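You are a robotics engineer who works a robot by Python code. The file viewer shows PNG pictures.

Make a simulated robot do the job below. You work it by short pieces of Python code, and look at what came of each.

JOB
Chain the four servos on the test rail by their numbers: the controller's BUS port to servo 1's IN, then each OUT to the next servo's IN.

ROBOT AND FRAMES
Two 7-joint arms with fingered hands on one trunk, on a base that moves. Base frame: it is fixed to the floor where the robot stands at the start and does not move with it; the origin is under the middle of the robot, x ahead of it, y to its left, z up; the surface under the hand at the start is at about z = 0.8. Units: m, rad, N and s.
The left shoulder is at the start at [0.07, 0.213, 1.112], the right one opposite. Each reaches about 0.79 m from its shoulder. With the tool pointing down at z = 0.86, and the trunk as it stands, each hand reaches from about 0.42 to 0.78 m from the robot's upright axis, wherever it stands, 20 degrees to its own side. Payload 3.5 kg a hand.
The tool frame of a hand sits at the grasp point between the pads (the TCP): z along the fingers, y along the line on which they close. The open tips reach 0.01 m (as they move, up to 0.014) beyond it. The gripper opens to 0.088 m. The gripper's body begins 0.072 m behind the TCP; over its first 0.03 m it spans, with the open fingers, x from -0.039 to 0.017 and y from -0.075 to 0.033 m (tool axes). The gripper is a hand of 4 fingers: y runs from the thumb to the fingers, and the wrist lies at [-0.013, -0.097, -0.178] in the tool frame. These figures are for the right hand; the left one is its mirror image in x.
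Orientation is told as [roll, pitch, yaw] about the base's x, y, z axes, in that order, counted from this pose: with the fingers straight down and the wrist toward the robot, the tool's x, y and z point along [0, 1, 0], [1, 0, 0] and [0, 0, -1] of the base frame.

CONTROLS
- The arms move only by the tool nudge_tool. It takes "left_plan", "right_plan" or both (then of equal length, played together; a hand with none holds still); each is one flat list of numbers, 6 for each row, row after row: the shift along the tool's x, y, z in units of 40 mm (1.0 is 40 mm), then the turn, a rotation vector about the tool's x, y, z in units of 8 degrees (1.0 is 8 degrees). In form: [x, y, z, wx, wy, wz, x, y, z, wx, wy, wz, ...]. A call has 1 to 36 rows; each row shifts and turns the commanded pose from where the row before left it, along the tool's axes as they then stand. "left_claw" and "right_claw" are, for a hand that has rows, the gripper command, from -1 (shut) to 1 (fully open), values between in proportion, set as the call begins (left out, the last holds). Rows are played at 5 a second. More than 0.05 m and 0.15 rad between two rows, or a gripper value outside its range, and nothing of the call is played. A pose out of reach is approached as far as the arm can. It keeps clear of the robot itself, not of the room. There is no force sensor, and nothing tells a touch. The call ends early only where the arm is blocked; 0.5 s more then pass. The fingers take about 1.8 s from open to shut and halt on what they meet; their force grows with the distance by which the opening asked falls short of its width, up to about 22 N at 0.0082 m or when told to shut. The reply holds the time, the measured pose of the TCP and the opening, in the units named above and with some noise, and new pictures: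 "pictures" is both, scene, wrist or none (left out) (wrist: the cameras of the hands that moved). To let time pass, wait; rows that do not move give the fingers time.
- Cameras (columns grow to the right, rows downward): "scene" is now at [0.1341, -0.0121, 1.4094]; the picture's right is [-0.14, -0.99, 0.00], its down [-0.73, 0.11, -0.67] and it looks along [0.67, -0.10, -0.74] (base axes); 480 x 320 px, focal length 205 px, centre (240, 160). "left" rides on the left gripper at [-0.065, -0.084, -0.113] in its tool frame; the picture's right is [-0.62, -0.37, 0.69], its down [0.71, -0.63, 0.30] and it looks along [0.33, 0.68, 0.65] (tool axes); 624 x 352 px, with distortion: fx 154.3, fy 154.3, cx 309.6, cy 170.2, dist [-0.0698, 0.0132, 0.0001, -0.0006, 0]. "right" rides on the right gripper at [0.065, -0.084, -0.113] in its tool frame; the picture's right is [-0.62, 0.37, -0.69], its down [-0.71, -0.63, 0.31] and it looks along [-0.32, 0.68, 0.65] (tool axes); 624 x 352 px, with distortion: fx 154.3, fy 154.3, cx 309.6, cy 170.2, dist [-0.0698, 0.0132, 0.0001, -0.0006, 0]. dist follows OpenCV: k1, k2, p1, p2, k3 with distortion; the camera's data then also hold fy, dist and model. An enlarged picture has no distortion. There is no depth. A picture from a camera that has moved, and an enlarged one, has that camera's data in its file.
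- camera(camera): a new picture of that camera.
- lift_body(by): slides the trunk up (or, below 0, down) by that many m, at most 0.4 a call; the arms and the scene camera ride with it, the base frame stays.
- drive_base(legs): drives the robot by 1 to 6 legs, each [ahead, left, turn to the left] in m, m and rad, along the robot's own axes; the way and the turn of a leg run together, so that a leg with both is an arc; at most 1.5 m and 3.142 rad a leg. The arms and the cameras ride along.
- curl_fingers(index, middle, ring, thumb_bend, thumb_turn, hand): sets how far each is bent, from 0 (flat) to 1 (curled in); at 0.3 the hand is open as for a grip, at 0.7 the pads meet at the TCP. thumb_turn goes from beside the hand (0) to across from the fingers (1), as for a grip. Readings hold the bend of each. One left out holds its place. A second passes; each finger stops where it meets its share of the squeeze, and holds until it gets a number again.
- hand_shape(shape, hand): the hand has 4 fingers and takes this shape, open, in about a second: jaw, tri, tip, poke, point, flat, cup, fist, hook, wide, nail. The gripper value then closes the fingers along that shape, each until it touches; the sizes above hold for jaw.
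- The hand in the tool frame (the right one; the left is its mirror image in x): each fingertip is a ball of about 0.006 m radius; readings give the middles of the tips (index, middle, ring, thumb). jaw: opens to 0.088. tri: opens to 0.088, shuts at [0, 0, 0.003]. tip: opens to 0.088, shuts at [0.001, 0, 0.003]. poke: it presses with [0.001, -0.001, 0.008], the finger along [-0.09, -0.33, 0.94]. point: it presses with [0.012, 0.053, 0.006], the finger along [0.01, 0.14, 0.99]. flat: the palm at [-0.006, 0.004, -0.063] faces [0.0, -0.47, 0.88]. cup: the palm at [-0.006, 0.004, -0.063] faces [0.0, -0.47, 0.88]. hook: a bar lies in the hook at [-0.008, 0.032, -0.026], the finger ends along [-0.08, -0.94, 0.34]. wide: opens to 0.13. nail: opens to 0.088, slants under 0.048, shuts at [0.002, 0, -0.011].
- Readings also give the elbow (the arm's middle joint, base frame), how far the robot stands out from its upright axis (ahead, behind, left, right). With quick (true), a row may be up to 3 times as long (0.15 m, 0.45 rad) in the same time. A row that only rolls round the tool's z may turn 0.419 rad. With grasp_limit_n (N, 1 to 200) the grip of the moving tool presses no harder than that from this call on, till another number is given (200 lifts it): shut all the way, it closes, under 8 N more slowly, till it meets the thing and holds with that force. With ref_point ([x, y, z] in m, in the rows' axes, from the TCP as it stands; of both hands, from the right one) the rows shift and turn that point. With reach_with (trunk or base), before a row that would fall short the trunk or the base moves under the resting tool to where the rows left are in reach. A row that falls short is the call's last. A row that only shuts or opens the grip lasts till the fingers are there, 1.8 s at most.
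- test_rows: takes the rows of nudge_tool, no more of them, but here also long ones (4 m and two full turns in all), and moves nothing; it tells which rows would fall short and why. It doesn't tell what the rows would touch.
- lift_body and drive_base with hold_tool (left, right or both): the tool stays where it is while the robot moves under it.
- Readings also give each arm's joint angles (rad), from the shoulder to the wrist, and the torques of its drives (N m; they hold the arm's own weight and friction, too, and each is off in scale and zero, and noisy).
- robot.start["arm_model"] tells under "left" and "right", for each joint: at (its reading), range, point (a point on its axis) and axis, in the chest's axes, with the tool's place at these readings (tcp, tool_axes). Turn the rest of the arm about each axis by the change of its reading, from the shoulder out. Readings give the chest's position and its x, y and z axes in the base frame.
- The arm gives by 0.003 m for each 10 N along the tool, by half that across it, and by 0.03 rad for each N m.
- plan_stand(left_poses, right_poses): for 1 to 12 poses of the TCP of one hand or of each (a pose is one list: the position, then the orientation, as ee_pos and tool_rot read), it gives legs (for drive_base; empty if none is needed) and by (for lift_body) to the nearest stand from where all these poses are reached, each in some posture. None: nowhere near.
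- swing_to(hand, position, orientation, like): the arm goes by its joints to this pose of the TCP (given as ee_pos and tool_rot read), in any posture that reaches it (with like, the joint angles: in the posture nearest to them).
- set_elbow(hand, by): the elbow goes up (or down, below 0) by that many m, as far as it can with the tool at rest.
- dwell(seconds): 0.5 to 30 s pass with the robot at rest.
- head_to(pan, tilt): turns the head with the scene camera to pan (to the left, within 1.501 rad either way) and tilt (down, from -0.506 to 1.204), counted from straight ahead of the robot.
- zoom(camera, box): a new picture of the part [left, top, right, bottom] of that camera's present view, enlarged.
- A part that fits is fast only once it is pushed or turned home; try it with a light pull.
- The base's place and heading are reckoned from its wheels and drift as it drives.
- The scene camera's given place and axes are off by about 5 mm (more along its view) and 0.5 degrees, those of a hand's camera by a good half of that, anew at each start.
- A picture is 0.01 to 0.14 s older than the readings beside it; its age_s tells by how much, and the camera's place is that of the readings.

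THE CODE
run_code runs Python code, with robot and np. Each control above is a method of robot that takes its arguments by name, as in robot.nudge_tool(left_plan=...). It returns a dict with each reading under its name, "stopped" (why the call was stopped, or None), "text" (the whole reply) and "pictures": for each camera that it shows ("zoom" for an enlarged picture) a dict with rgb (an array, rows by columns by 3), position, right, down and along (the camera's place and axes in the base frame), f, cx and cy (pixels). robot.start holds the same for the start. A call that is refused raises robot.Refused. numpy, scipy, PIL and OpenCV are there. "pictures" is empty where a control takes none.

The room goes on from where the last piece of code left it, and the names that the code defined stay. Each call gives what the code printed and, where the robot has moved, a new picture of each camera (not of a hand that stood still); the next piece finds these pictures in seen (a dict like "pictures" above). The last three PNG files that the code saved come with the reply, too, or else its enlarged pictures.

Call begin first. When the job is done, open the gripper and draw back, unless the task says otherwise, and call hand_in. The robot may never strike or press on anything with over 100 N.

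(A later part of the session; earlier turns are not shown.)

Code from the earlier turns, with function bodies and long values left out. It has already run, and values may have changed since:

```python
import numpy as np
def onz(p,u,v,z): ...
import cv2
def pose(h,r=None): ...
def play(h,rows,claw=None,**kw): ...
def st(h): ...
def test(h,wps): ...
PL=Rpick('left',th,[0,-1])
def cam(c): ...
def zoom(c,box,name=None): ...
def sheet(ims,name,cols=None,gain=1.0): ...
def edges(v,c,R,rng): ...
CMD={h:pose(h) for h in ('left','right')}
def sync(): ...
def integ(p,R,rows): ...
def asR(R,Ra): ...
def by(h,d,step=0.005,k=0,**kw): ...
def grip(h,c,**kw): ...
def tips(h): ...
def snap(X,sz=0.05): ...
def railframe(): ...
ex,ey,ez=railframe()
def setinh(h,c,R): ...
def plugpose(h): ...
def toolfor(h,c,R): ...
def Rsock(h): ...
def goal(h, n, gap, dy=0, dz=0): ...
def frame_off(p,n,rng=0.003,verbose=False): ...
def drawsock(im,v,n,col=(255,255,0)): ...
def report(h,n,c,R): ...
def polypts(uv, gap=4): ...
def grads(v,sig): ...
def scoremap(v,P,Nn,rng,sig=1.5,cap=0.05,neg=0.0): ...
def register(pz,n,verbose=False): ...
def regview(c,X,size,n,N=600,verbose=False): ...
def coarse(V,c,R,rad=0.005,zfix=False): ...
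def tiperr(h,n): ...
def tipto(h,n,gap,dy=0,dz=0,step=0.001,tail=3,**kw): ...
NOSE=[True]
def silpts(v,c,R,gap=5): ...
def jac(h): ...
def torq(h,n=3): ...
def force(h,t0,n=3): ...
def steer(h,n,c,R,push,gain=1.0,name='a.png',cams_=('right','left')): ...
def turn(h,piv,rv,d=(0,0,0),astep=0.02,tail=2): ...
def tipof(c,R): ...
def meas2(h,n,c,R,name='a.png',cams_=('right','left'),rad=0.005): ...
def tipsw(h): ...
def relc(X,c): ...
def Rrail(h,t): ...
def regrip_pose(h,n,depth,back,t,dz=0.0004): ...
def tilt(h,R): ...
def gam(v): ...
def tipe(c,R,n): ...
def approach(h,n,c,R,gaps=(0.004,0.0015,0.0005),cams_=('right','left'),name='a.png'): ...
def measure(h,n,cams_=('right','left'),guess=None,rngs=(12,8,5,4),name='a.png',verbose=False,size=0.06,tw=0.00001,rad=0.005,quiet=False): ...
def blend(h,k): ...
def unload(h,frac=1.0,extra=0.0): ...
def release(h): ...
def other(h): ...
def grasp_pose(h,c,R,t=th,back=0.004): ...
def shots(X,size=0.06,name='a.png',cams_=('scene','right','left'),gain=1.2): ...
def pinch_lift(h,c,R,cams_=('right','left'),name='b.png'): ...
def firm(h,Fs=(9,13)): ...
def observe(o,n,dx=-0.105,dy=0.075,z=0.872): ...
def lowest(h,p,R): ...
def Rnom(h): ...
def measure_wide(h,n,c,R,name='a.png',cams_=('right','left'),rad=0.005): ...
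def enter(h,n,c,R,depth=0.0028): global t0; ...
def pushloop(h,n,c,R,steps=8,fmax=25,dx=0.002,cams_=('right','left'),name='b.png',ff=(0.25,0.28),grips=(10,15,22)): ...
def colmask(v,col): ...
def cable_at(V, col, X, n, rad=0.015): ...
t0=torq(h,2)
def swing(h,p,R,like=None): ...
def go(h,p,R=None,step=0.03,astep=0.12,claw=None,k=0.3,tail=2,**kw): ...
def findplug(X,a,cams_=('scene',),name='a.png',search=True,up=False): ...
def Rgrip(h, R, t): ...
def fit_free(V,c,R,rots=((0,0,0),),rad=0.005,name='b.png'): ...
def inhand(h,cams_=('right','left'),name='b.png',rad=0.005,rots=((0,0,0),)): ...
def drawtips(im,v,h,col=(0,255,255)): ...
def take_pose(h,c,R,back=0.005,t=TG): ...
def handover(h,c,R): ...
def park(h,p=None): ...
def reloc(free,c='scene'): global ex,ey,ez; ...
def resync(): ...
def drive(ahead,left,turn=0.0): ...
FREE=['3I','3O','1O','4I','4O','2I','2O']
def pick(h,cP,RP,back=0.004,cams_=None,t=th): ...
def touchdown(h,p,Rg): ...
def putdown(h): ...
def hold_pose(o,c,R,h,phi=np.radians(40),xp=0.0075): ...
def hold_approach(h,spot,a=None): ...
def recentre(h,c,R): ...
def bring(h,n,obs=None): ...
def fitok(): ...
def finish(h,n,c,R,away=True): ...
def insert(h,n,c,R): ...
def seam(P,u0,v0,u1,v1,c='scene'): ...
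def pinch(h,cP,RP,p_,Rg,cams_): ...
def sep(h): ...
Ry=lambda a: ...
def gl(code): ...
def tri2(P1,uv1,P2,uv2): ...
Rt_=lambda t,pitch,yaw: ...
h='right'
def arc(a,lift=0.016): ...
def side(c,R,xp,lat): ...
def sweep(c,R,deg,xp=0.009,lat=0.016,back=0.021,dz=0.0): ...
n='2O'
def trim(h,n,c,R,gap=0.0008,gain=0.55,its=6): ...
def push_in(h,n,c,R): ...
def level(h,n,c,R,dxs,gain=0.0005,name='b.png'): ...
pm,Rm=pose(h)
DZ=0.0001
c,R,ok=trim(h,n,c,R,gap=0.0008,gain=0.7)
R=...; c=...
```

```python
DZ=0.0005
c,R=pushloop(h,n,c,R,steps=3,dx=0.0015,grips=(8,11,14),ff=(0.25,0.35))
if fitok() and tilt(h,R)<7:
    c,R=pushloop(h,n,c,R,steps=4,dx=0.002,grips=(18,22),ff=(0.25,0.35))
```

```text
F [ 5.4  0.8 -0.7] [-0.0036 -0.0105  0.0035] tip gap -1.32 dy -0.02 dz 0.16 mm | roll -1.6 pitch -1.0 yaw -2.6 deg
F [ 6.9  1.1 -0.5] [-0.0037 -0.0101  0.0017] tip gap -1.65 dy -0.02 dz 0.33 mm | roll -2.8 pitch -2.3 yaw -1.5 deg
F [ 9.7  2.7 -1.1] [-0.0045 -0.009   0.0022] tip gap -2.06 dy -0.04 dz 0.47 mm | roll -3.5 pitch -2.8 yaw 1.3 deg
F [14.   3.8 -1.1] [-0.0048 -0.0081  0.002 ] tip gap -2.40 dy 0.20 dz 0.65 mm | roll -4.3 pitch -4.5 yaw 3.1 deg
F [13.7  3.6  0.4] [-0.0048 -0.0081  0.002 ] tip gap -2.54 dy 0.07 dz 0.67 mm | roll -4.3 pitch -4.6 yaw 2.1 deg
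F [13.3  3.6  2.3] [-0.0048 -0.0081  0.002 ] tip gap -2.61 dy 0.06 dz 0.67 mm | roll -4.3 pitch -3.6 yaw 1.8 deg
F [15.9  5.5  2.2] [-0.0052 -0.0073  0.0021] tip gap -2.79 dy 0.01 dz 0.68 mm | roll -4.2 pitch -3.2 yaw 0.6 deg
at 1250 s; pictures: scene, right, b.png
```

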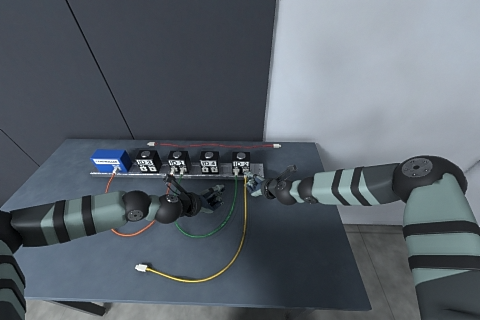

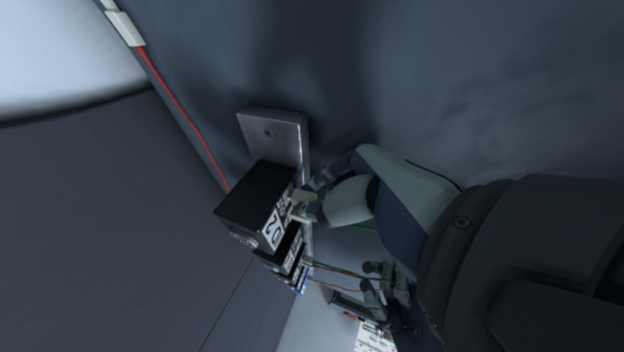

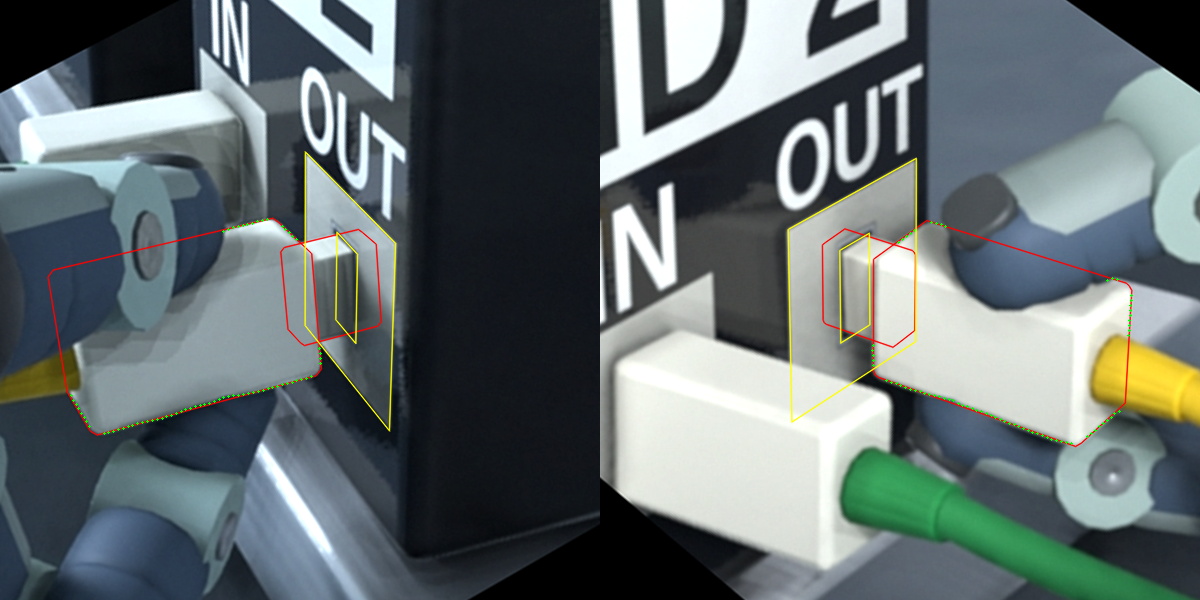

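```python
c,R=pushloop(h,n,c,R,steps=5,dx=0.002,grips=(),ff=(0.25,0.3),fmax=26)
```

```text
F [18.5  6.   3.1] [-0.0052 -0.0073  0.0021] tip gap -2.77 dy 0.04 dz 0.68 mm | roll -3.0 pitch -1.8 yaw 0.8 deg
F [22.6  6.2  2.4] [-0.0056 -0.0062  0.0012] tip gap -3.15 dy -0.05 dz 0.75 mm | roll -3.8 pitch -3.5 yaw 1.4 deg
F [25.   7.5  2.2] [-0.0056 -0.0062  0.0012] tip gap -3.73 dy 0.05 dz 0.73 mm | roll -4.4 pitch -3.6 yaw 0.7 deg
F [26.1  8.1  2.7] [-0.0057 -0.0048  0.0011] tip gap -4.04 dy 0.12 dz 0.72 mm | roll -4.5 pitch -3.0 yaw 0.4 deg
at 1254 s; pictures: scene, right, b.png
```

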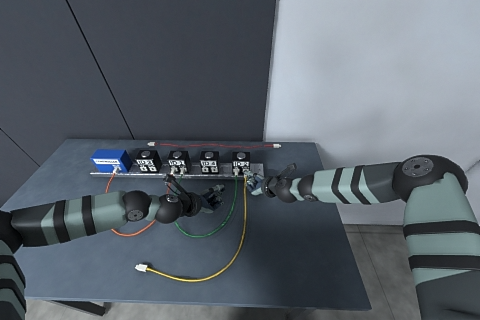

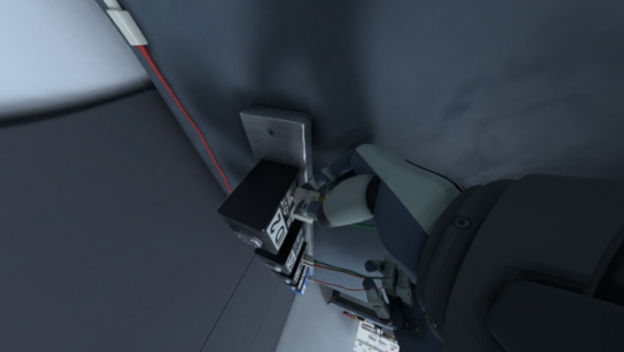

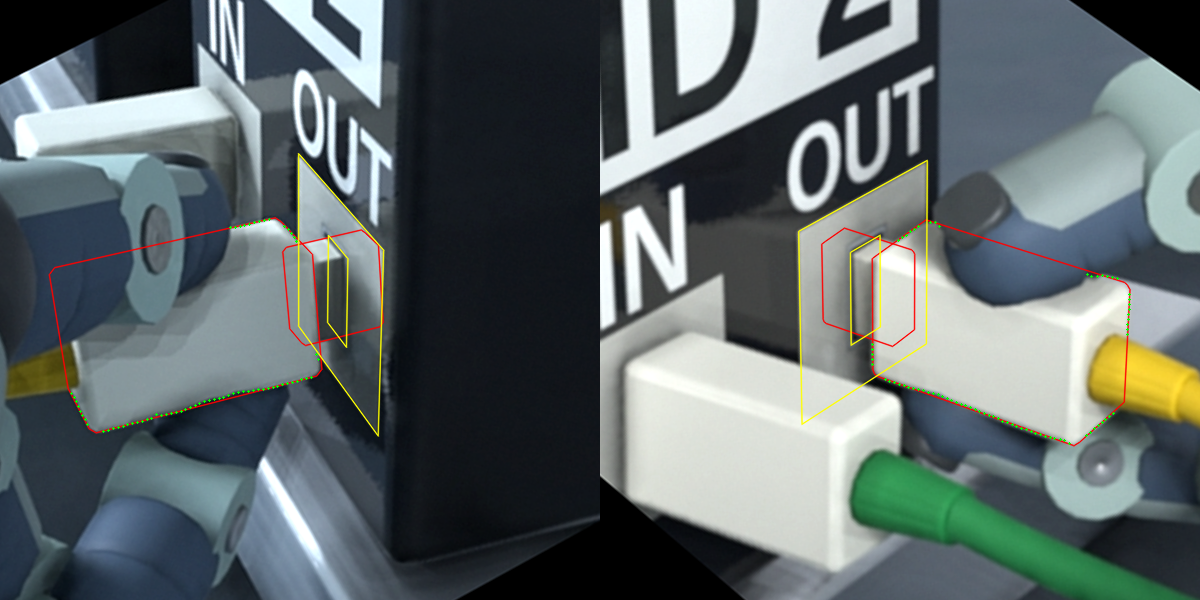

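```python
for i in range(4):
    d=tipof(c,R)-c; pit=np.degrees(d@ez/np.linalg.norm(d))
    by(h,ez*float(np.clip(pit*0.0005,0,0.0015))+ex*(0.0005 if pit>1.5 else 0.0015),step=0.002); print('F',force(h,t0,2),sep(h),end=' ')
    c,R=measure(h,n,guess=(c+ex*0.002,R),rngs=(16,10,6,4),rad=0.0044,name='b.png',quiet=True)
    if tipe(c,R,n)[0]>0.0072 or not fitok(): break
```

```text
F [22.7  7.3  3.4] 21.1 tip gap -6.89 dy 0.14 dz 1.12 mm | roll -6.7 pitch -1.2 yaw 3.1 deg
F [22.2  6.8  3.6] 21.1 tip gap -7.53 dy 0.10 dz 1.08 mm | roll -7.6 pitch -0.8 yaw 2.0 deg
at 1256 s; pictures: scene, right, b.png
```

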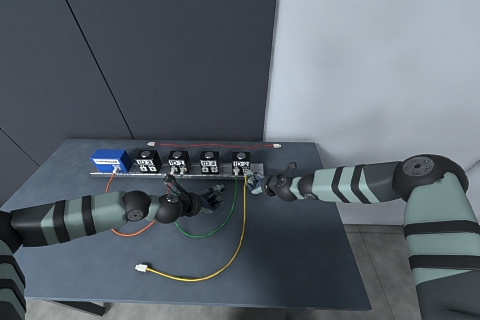

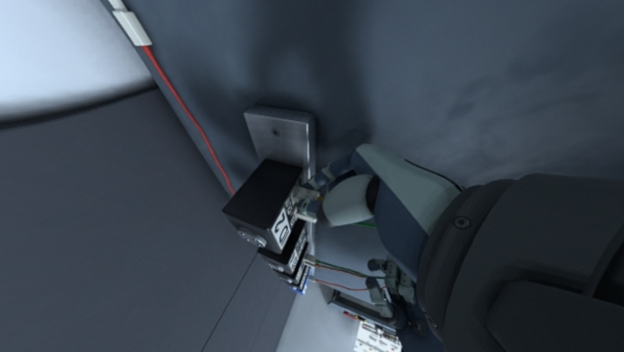

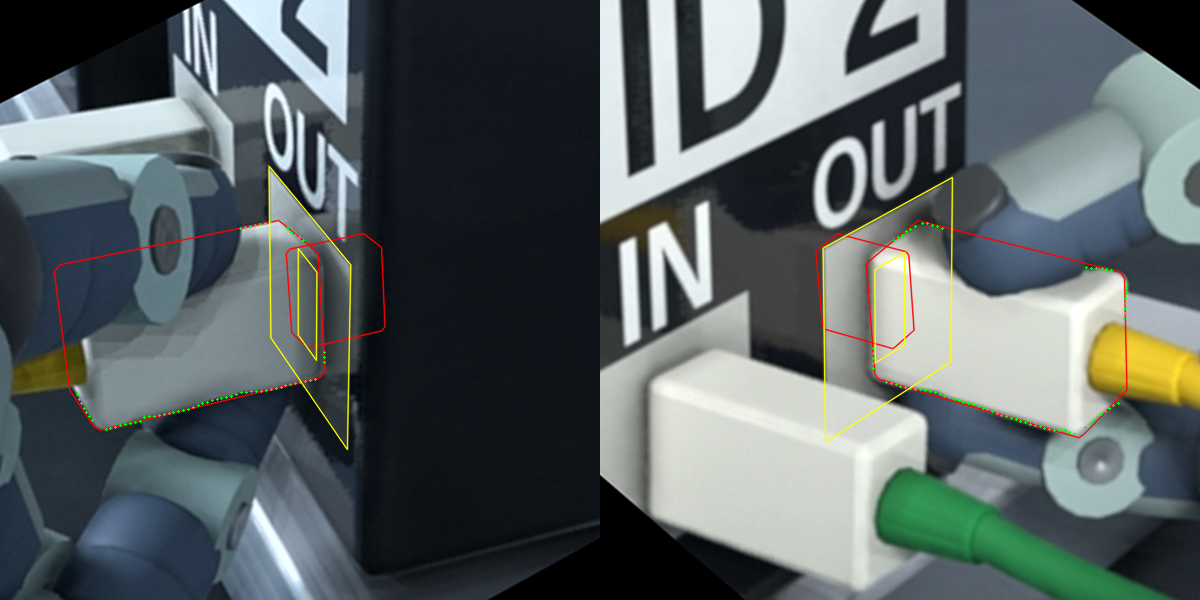

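```python
c,R,ok=finish(h,n,c,R); print(ok)
```

```text
!! right off by [ -9.7   0.2 -10.7] [-0.006  0.027  0.009]
press F [26.   7.1  2.7] tip gap -7.79 dy -0.50 dz 1.38 mm | roll -4.6 pitch -1.3 yaw -0.5 deg
unloaded F [ 5.3  1.2 -0.8] tip gap -7.64 dy -0.16 dz 1.03 mm | roll -4.1 pitch -1.8 yaw -0.3 deg
pull F [-4.8 -1.   2.2] tip gap -7.43 dy -0.06 dz 0.87 mm | roll -1.7 pitch -1.7 yaw -0.4 deg
press again F [16.9  3.9 -4.2] tip gap -7.65 dy -0.18 dz 1.01 mm | roll -2.9 pitch -2.9 yaw -1.1 deg
tip gap -7.54 dy -0.14 dz 0.68 mm | roll -4.8 pitch -1.1 yaw -0.8 deg
True
at 1272 s; pictures: scene, right, left, b.png, a.png
```

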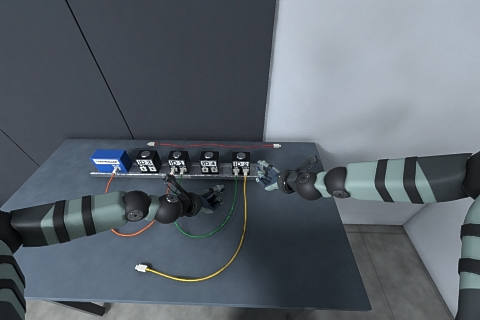

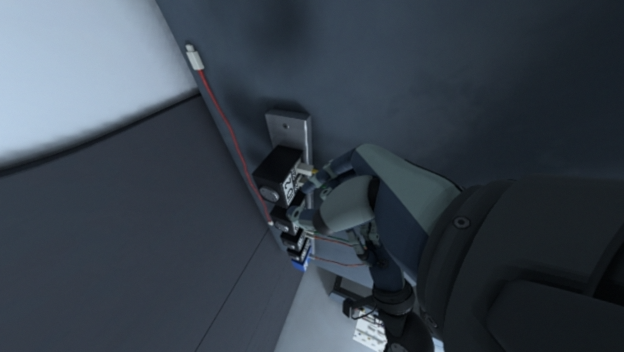

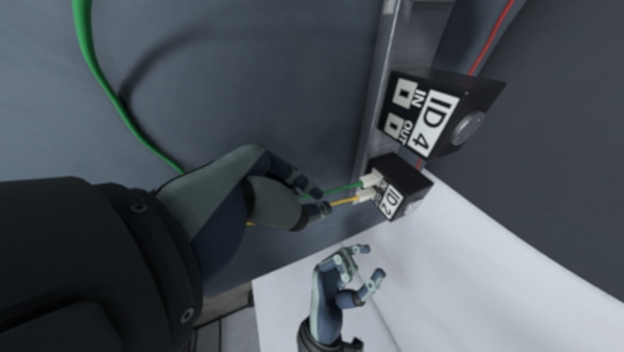

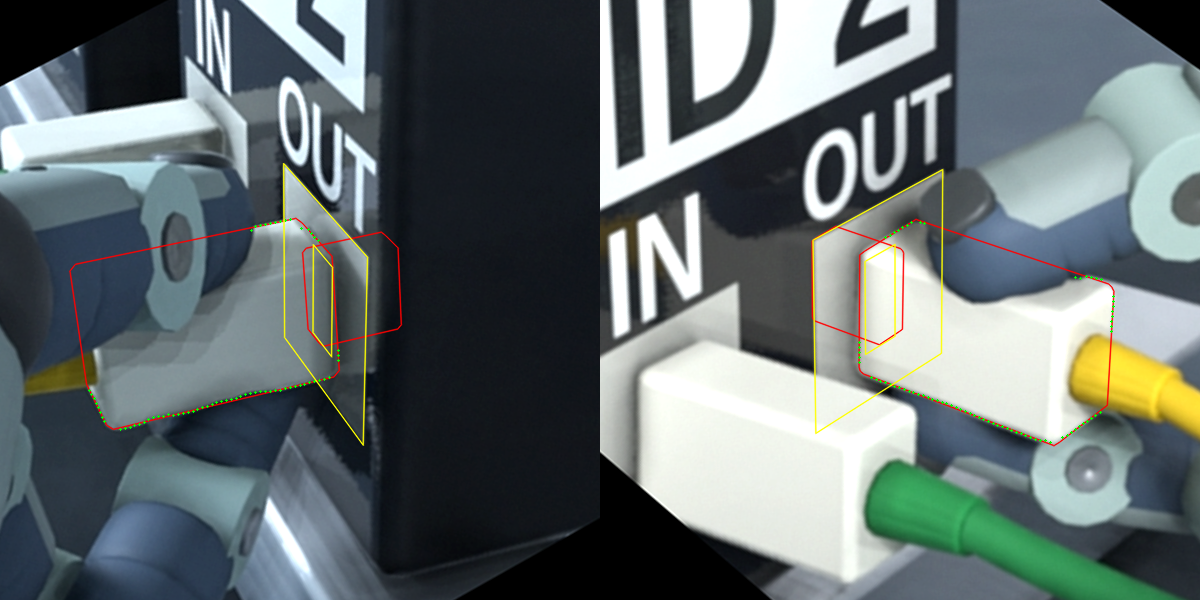

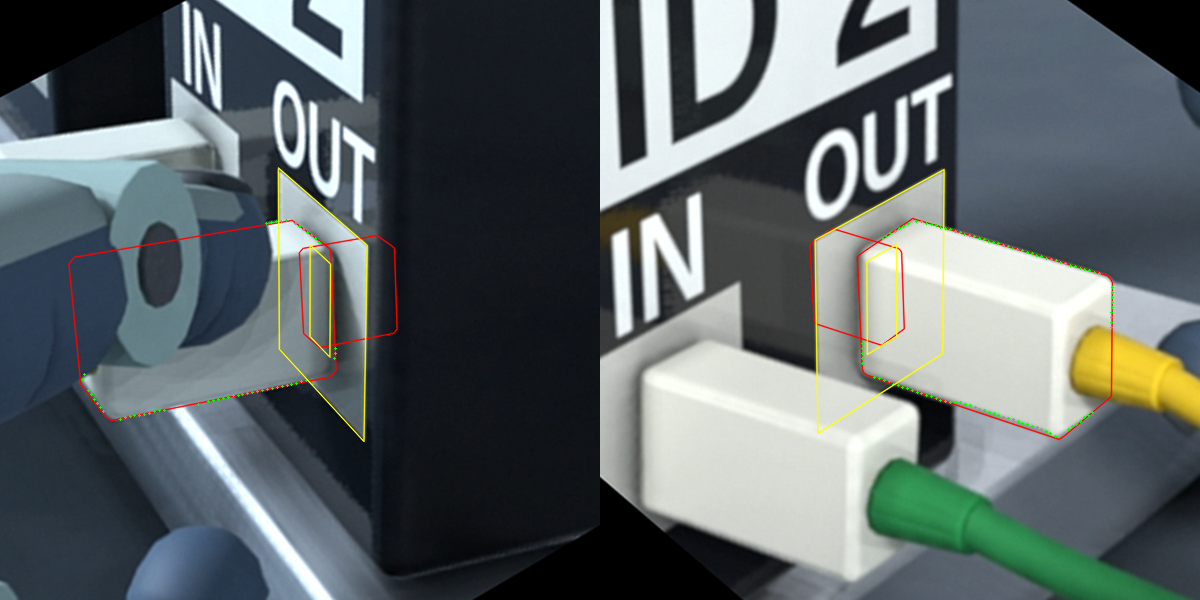

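```python
FREE.remove('2O')
by('left',[-0.02,0.02,0.07],step=0.015)
park('right'); park('left')
Ps=cam('scene'); X=onz(Ps,142,267,0.805); print(X)
drive(-0.07,0.31); reloc(FREE)
go('left',[X[0]+0.04,X[1]+0.16,0.96],PL); go('left',[X[0]+0.04,X[1]+0.15,0.875],PL)
cP,RP=findplug(X,[0.3,1],('scene','left'))
h='right'; p_,Rg=grasp_pose(h,cP,RP)
print(test(h,[(p_+[0,0,0.09],Rg),(p_,Rg)]))
```

```text
[ 0.57103389 -0.22478078  0.805     ]
base [0.1753, -0.175, -0.0]
reloc 4 shift [-3.   3.4] turn -0.0029 res 0.07
plug [ 0.5655 -0.2231  0.8049] dir 79.5 score 0.97 [(139, 0.48), (121, 0.01)] [[-0.1, -0.1, -0.4], [0.1, 0.1, -0.2]]
right hand would fall short: row 2 (row 2: joint 4 at its end (1 is at the shoulder); short by 0.036 m and 0.035 rad; another posture of the arm reaches the last pose; with reach_with the robot looks for a place from which the rows are in reach)
right fingertips at the last pose, as now bent (base frame): [[0.582, -0.229, 0.809], [0.557, -0.261, 0.835], [0.551, -0.274, 0.829], [0.549, -0.224, 0.81]]
at 1295 s; pictures: scene, right, left, a.png
```

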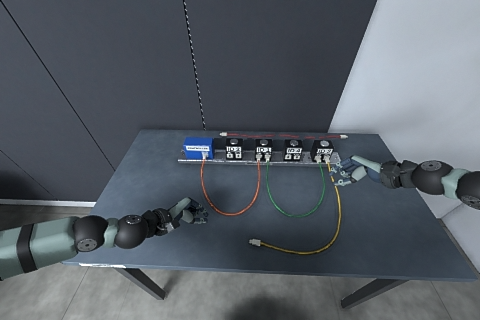

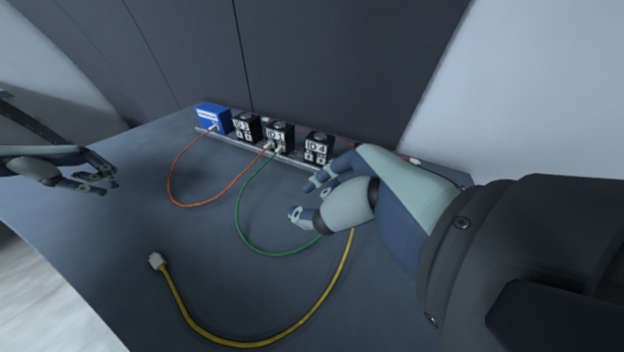

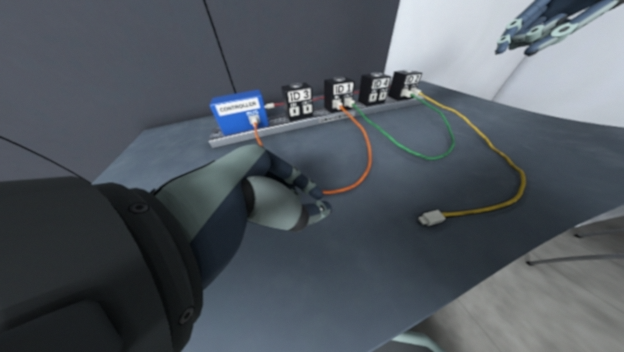

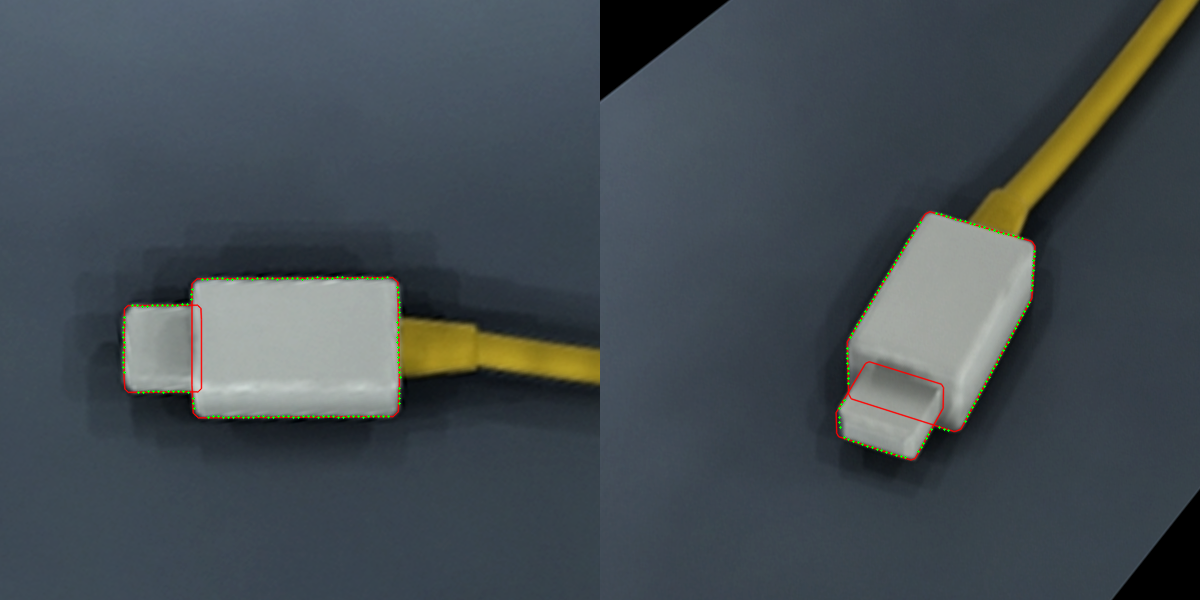

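```python
go('left',CMD['left'][0]+[0.05,0,0.03])
drive(-0.06,0.0)
go('left',[cP[0]+0.04,cP[1]+0.15,0.875],PL)
cP,RP=findplug(cP,RP[:,0],('scene','left'))
p_,Rg=grasp_pose(h,cP,RP)
tt=test(h,[(p_+[0,0,0.09],Rg),(p_,Rg)]); print(tt)
if tt.startswith('every'): c,R=pick(h,cP,RP); print(sep(h))
```

```text
base [0.1142, -0.1718, -0.005]
plug [ 0.5644 -0.2242  0.805 ] dir 79.5 score 0.97 [(136, 0.5), (114, 0.02)] [[3.5, 0.2, -5.9], [-0.1, -1.4, -0.4]]
every row is in reach
right fingertips at the last pose, as now bent (base frame): [[0.581, -0.23, 0.808], [0.556, -0.261, 0.833], [0.55, -0.275, 0.828], [0.548, -0.225, 0.809]]
down to 0.8079 [-0.6, -1.2, -0.2, -0.7, -4.1]
tips (array([0.0013, 0.0092, 0.0031]), array([ 0.0015, -0.0136,  0.003 ]))
fit score 0.70 (0, 0, 0) [(108, 0.47), (115, 0.46)] miss [1.0, 1.0]
moved in hand [ 1.  -1.1  1.6] [-3.1 -2.7  0.6] tips [[-3.8, -8.7, 2.1], [-3.4, 14.1, 3.5]]
22.8
at 1320 s; pictures: scene, right, left, a.png, b.png
```

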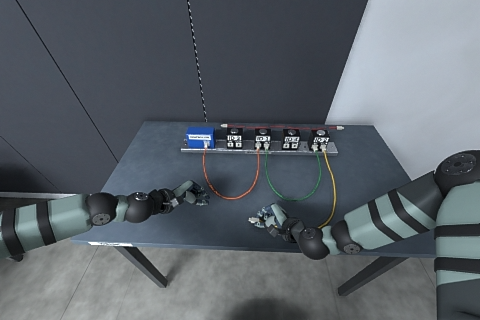

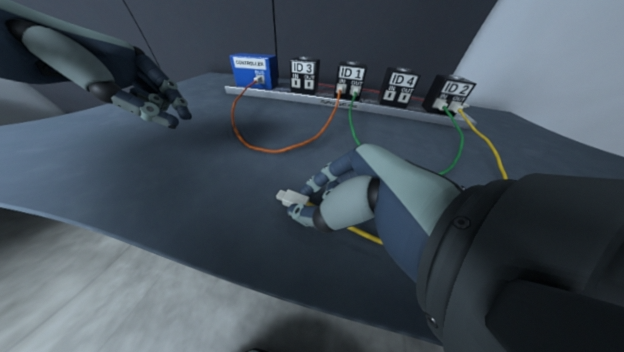

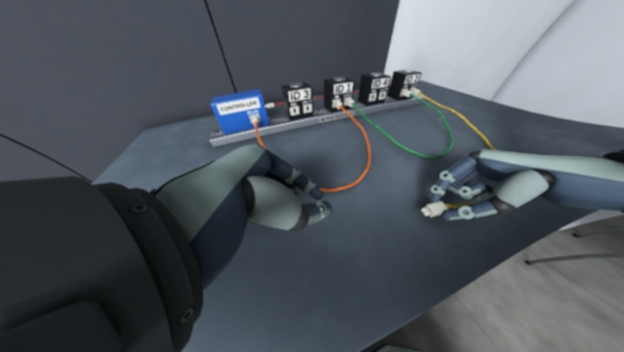

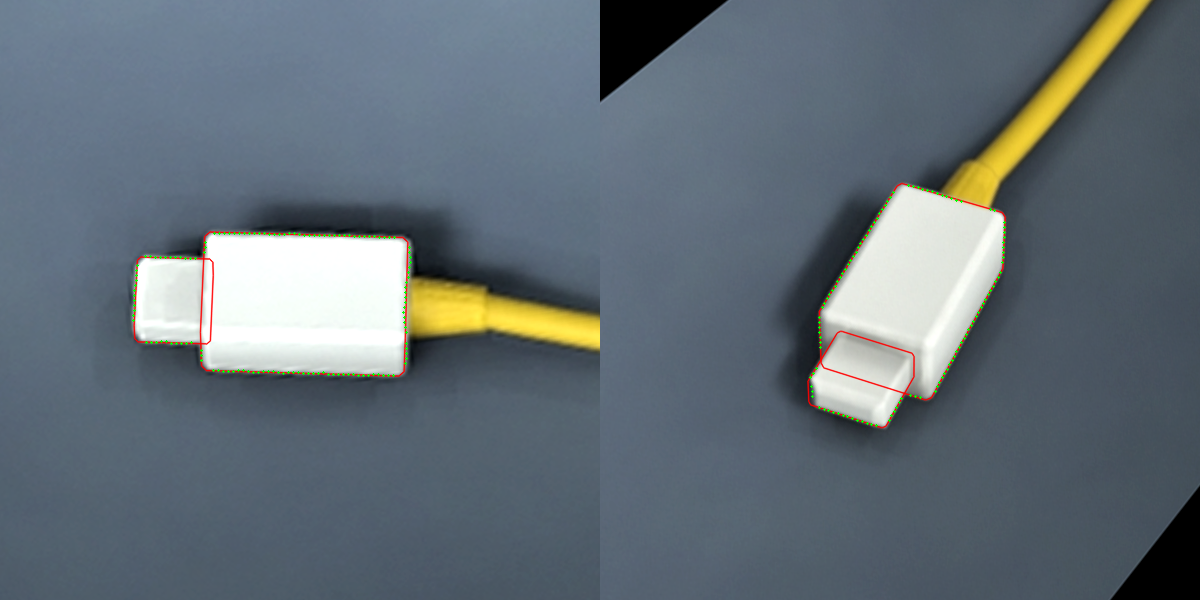

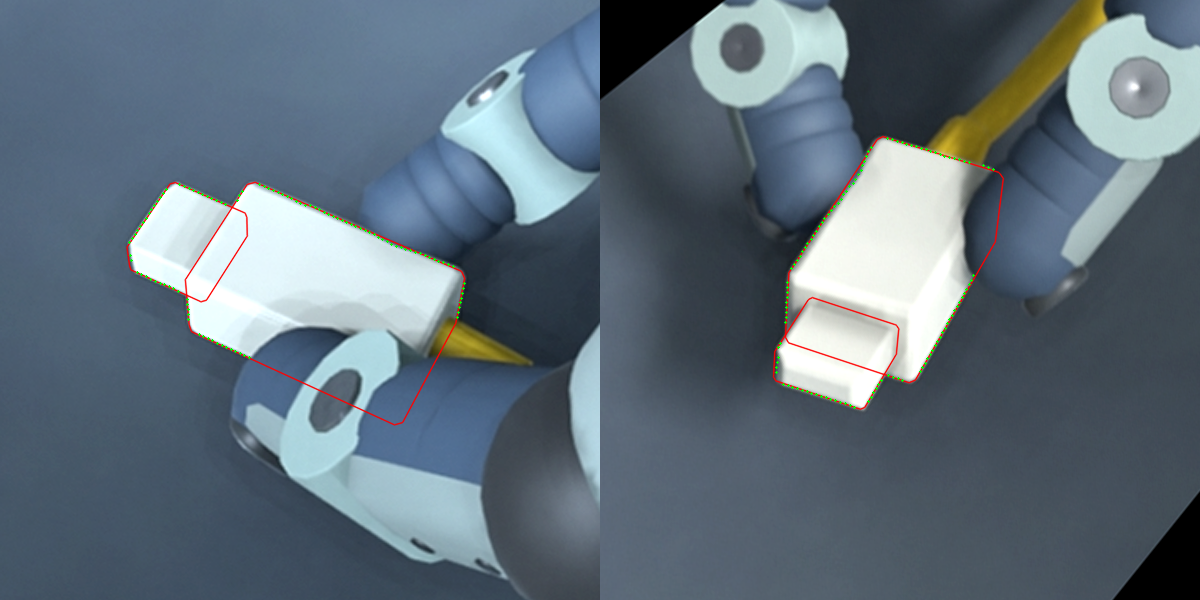

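```python
by(h,[0.01,0.01,0.04],step=0.008); by('left',[0,0.02,0.04],step=0.015)
drive(0.09,0.0); reloc(FREE); print(sep(h))
c,R=hold_approach(h,[0.69,-0.17,0.89],[0,1])
```

```text
base [0.2094, -0.176, -0.005]
reloc 4 shift [ 0.7 -0.8] turn -0.0018 res 0.07
22.8
every row is in reach
fit score 0.58 (0, -6, 0) [(122, 0.53), (55, 0.18)] miss [0.4, 0.4]
moved in hand [ 2.2  4.4 -0.8] [ 2.5 -6.1 -1. ] tips [[-5.4, -13.1, 4.1], [-5.3, 9.7, 4.5]]
fit score 0.38 (0, 0, 0) [(70, 0.55), (70, 0.27)] miss [0.2, 0.2]
moved in hand [-0.9 -1.6  2.3] [ 0.5  0.  -0.3] tips [[-4.4, -11.5, 1.9], [-4.4, 11.3, 2.1]]
holder tips [[7.7, 0.7, -20.1], [7.9, 2.6, 16.1]]
at 1341 s; pictures: scene, right, left, a.png, b.png
```

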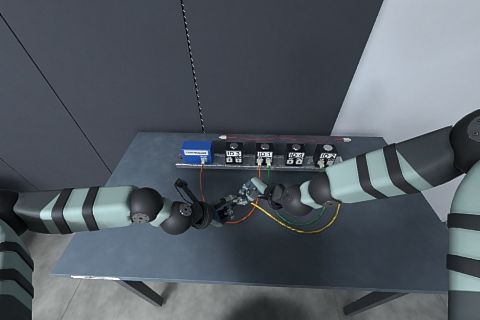

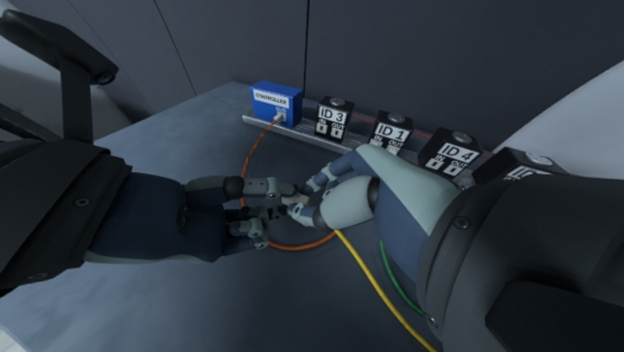

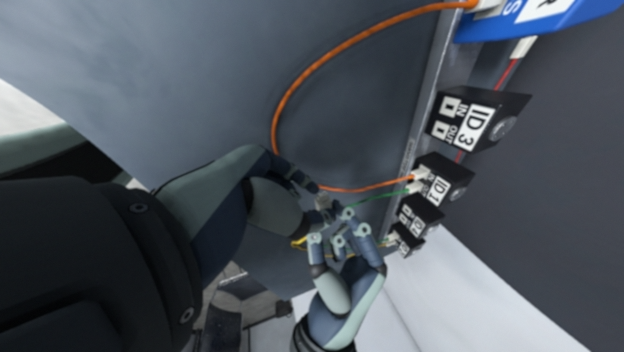

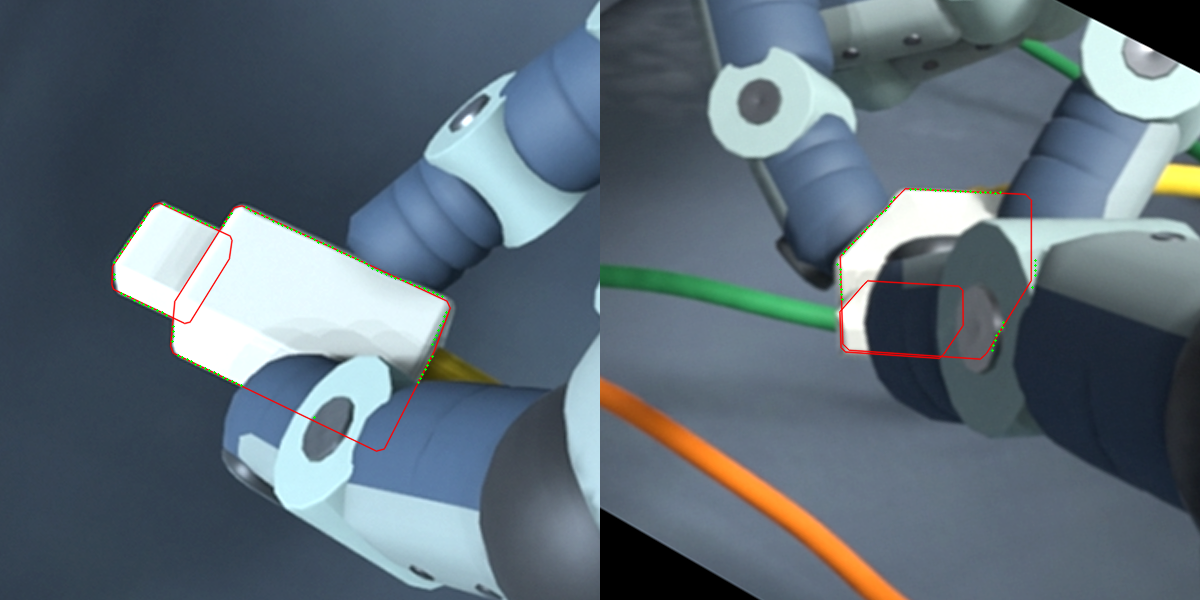

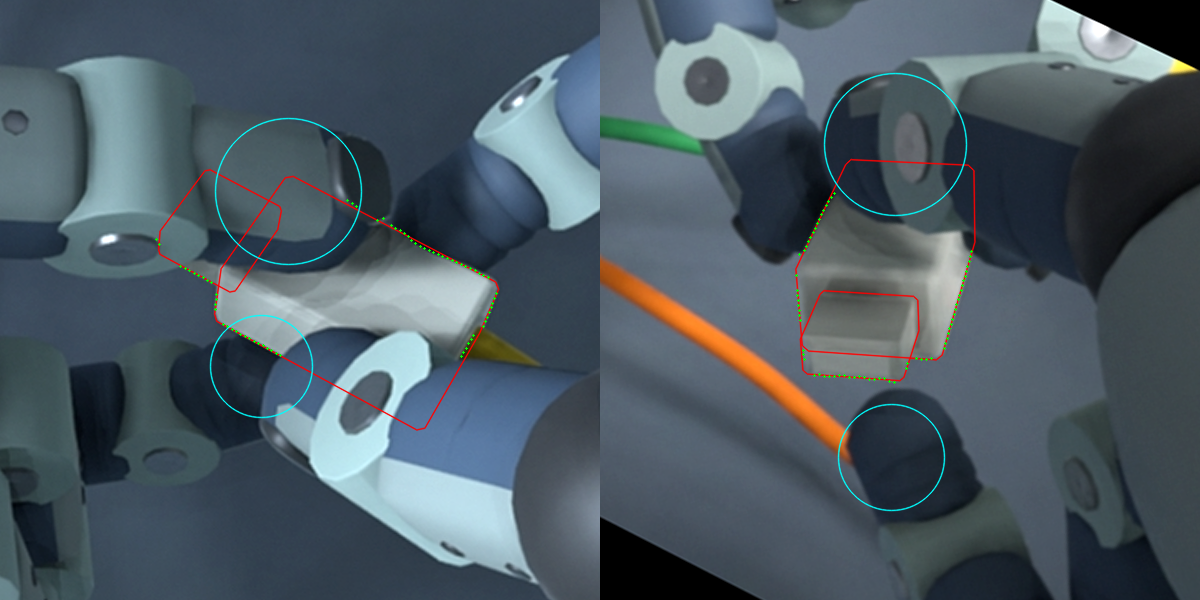

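```python
c,R=recentre(h,c,R)
```

```text
holder (array([-0.0017,  0.008 ,  0.0038]), array([-0.0001, -0.0097,  0.002 ]))
fit score 0.36 (0, -5, 0) [(68, 0.07), (54, 0.15)] miss [0.2, 0.2]
moved in hand [0.2 0.4 0.2] [-3.3  0.1 -0.9] tips [[6.8, -1.8, -8.9], [7.0, -0.2, 8.8]]
fit score 0.40 (0, 0, 0) [(89, 0.09), (52, 0.1)] miss [0.6, 0.6]
moved in hand [ 0.1 -0.6  0.6] [0.8 0.8 0.3] tips [[6.8, -1.4, -9.4], [6.9, -0.7, 8.6]]
taker tips [[-5.1, -18.1, -0.2], [-5.4, 19.2, -0.9]]
at 1349 s; pictures: scene, right, left, a.png, b.png
```

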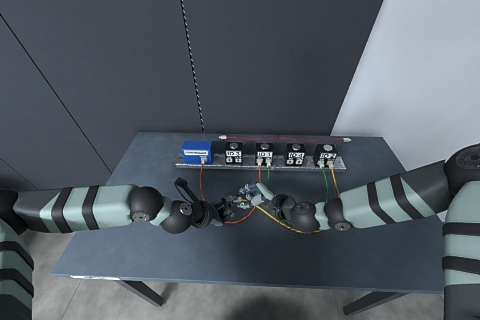

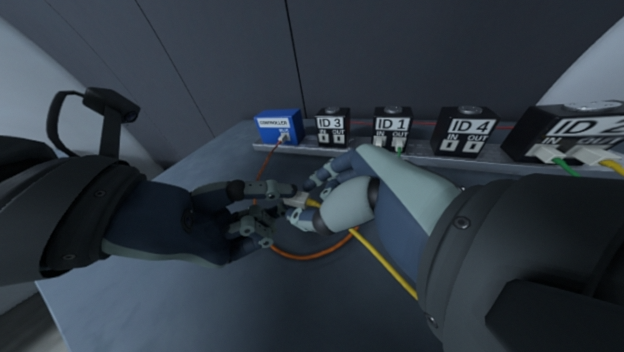

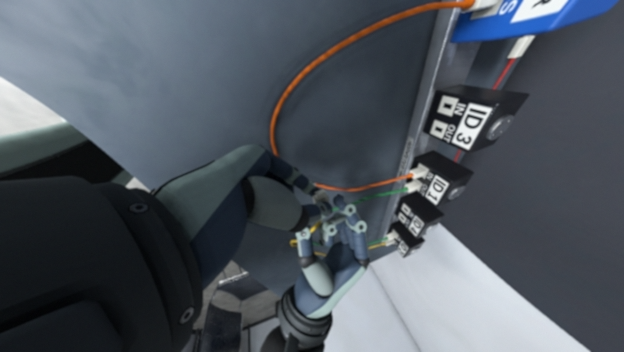

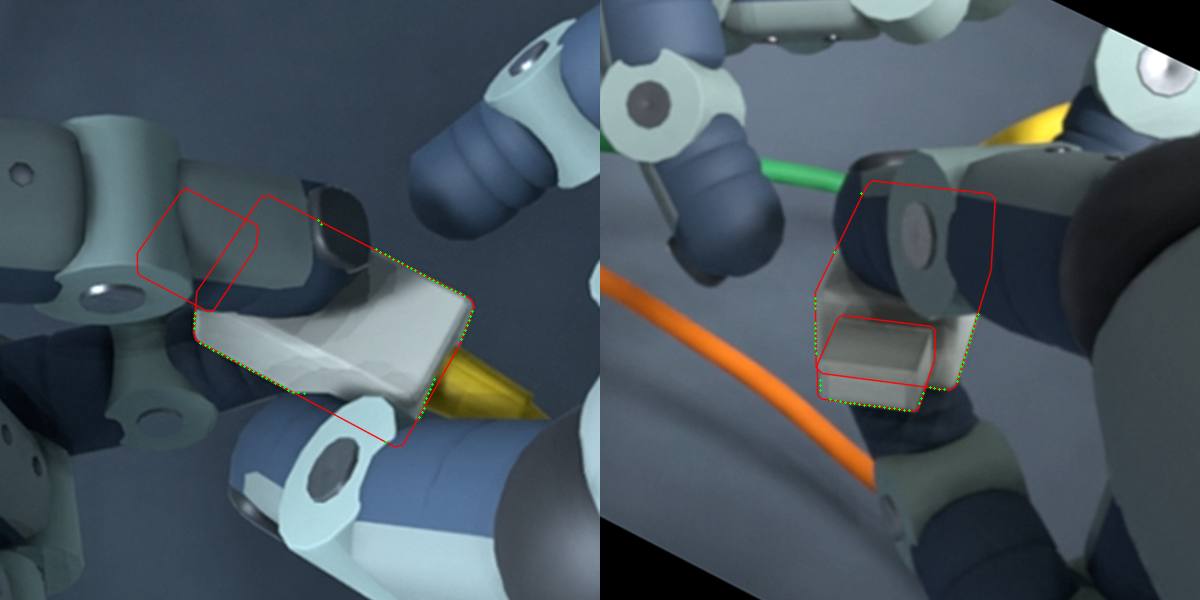

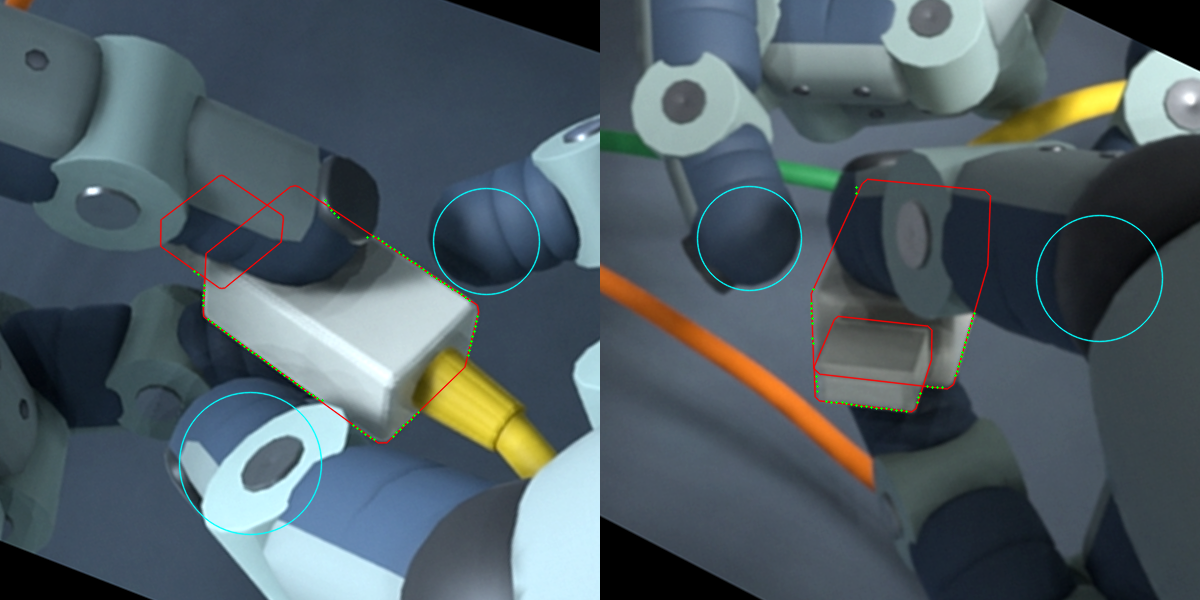

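```python
c,R=handover(h,c,R)
n='3I'; DZ=0.0003
p_,R_=goal(h,n,0.02,dz=DZ); po,Ro=observe('left',n)
w=p_-ex*0.05+ez*0.04
print(test(h,[(w,R_),(p_,R_)]).split('\n')[0],lowest(h,p_,R_))
away=np.array([0.74,0.02,0.96]); go('left',away,claw=-0.9); go('left',away,Ro)
go(h,w,R_,step=0.012,astep=0.08); print(sep(h))
Ps=cam('scene'); z1=zoom('scene',[180,130,360,250]); sheet([cv2.resize(z1['rgb'],None,fx=2,fy=2)],'a.png')
```

```text
taken (array([0.0003, 0.0109, 0.0039]), array([ 0.0003, -0.012 ,  0.0022]))
fit score 0.69 (0, 0, 0) [(107, 0.5), (83, 0.44)] miss [0.7, 0.7]
moved in hand [ 0.2 -0.  -0.4] [ 0.8 -1.9  1.2] tips [[-4.7, -10.8, -0.1], [-5.4, 12.1, 0.3]]
every row is in reach (np.float64(0.8115), array([ 0.797, -0.254,  0.935]))
23.0
at 1366 s; pictures: scene, right, left, b.png, a.png
```

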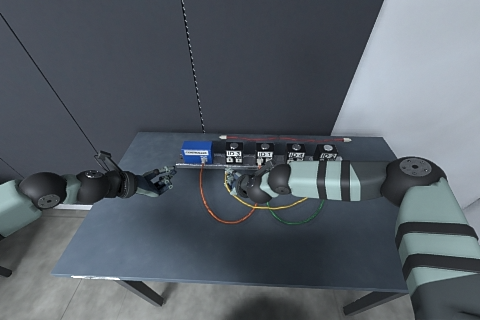

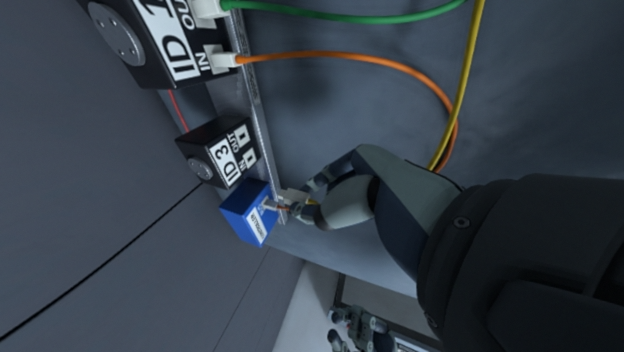

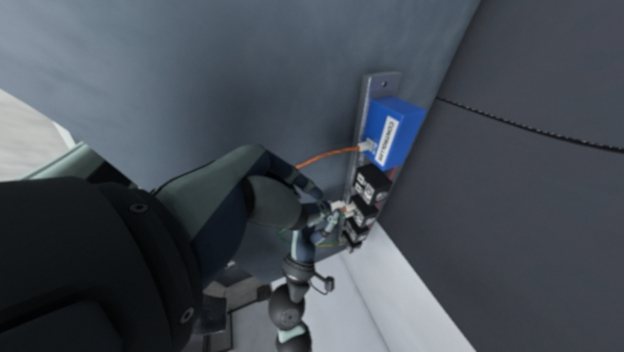

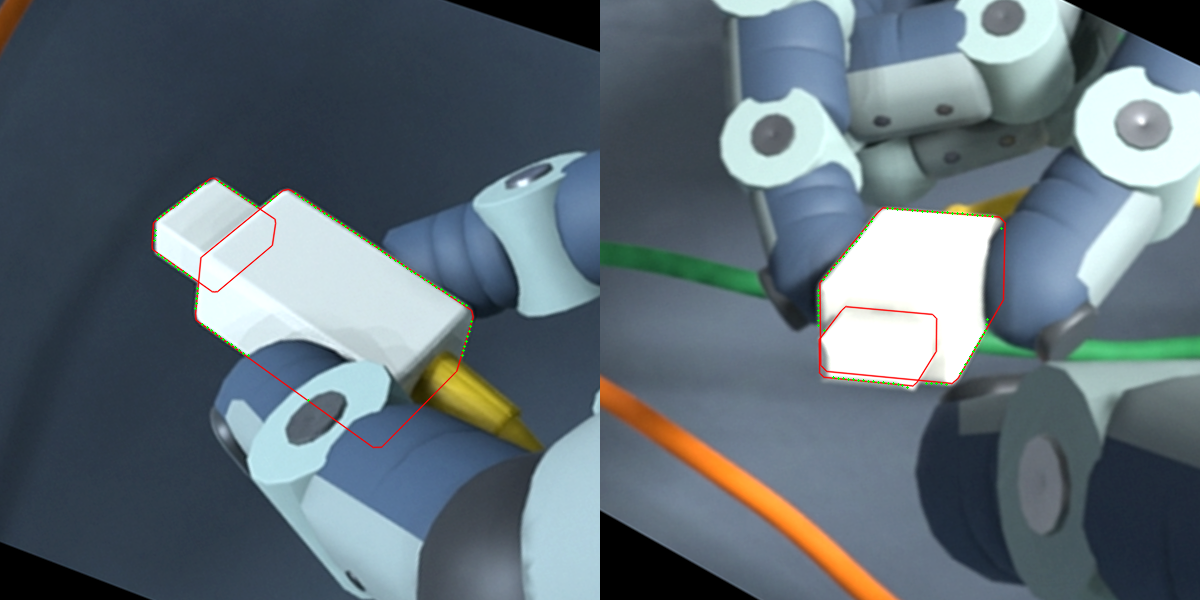

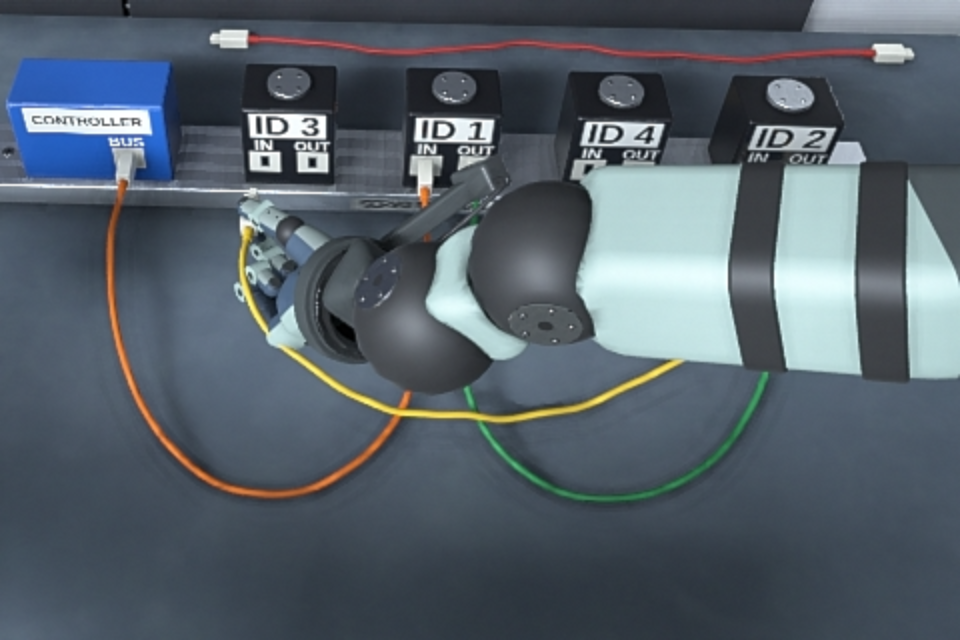

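```python
def bring2(h,n,po,Ro):
    o=other(h); p_,R_=goal(h,n,0.02,dz=DZ)
    go(h,p_-ex*0.015+ez*0.01,R_,step=0.01); go(h,p_,R_,step=0.008); st(h)
    go(o,po+[0,0,0.05],Ro); go(o,po,Ro,step=0.015); st(o)
    NOSE[0]=True; c,R=measure_wide(h,n,*plugpose(h))
    if fitok() and tilt(h,R)<12:
        setinh(h,c,R); go(h,*goal(h,n,0.008,dz=DZ),step=0.004,astep=0.04,k=0,tail=3)
        c,R=measure_wide(h,n,*plugpose(h),name='c.png')
    return c,R
c,R=bring2(h,n,po,Ro)
```

```text
right [0.8452, -0.1361, 0.8465] [0.171, 1.531, -2.328] open 0.0081 q [1.578, 0.298, 1.126, 1.477, 0.335, 0.384, 1.965] elb [0.5672, -0.4511, 1.0983]
left [0.7918, -0.057, 0.8722] [-0.561, 1.57, 1.752] open 0.0049 q [1.552, 0.935, 1.223, 1.831, 0.29, 0.11, 1.518] elb [0.4769, 0.2598, 1.0931]
tip gap 20.71 dy -0.51 dz 3.03 mm | roll -3.5 pitch 0.2 yaw -0.7 deg
tip gap 8.43 dy 0.12 dz 0.50 mm | roll 7.6 pitch 0.1 yaw -0.4 deg
at 1373 s; pictures: scene, right, left, a.png, c.png
```

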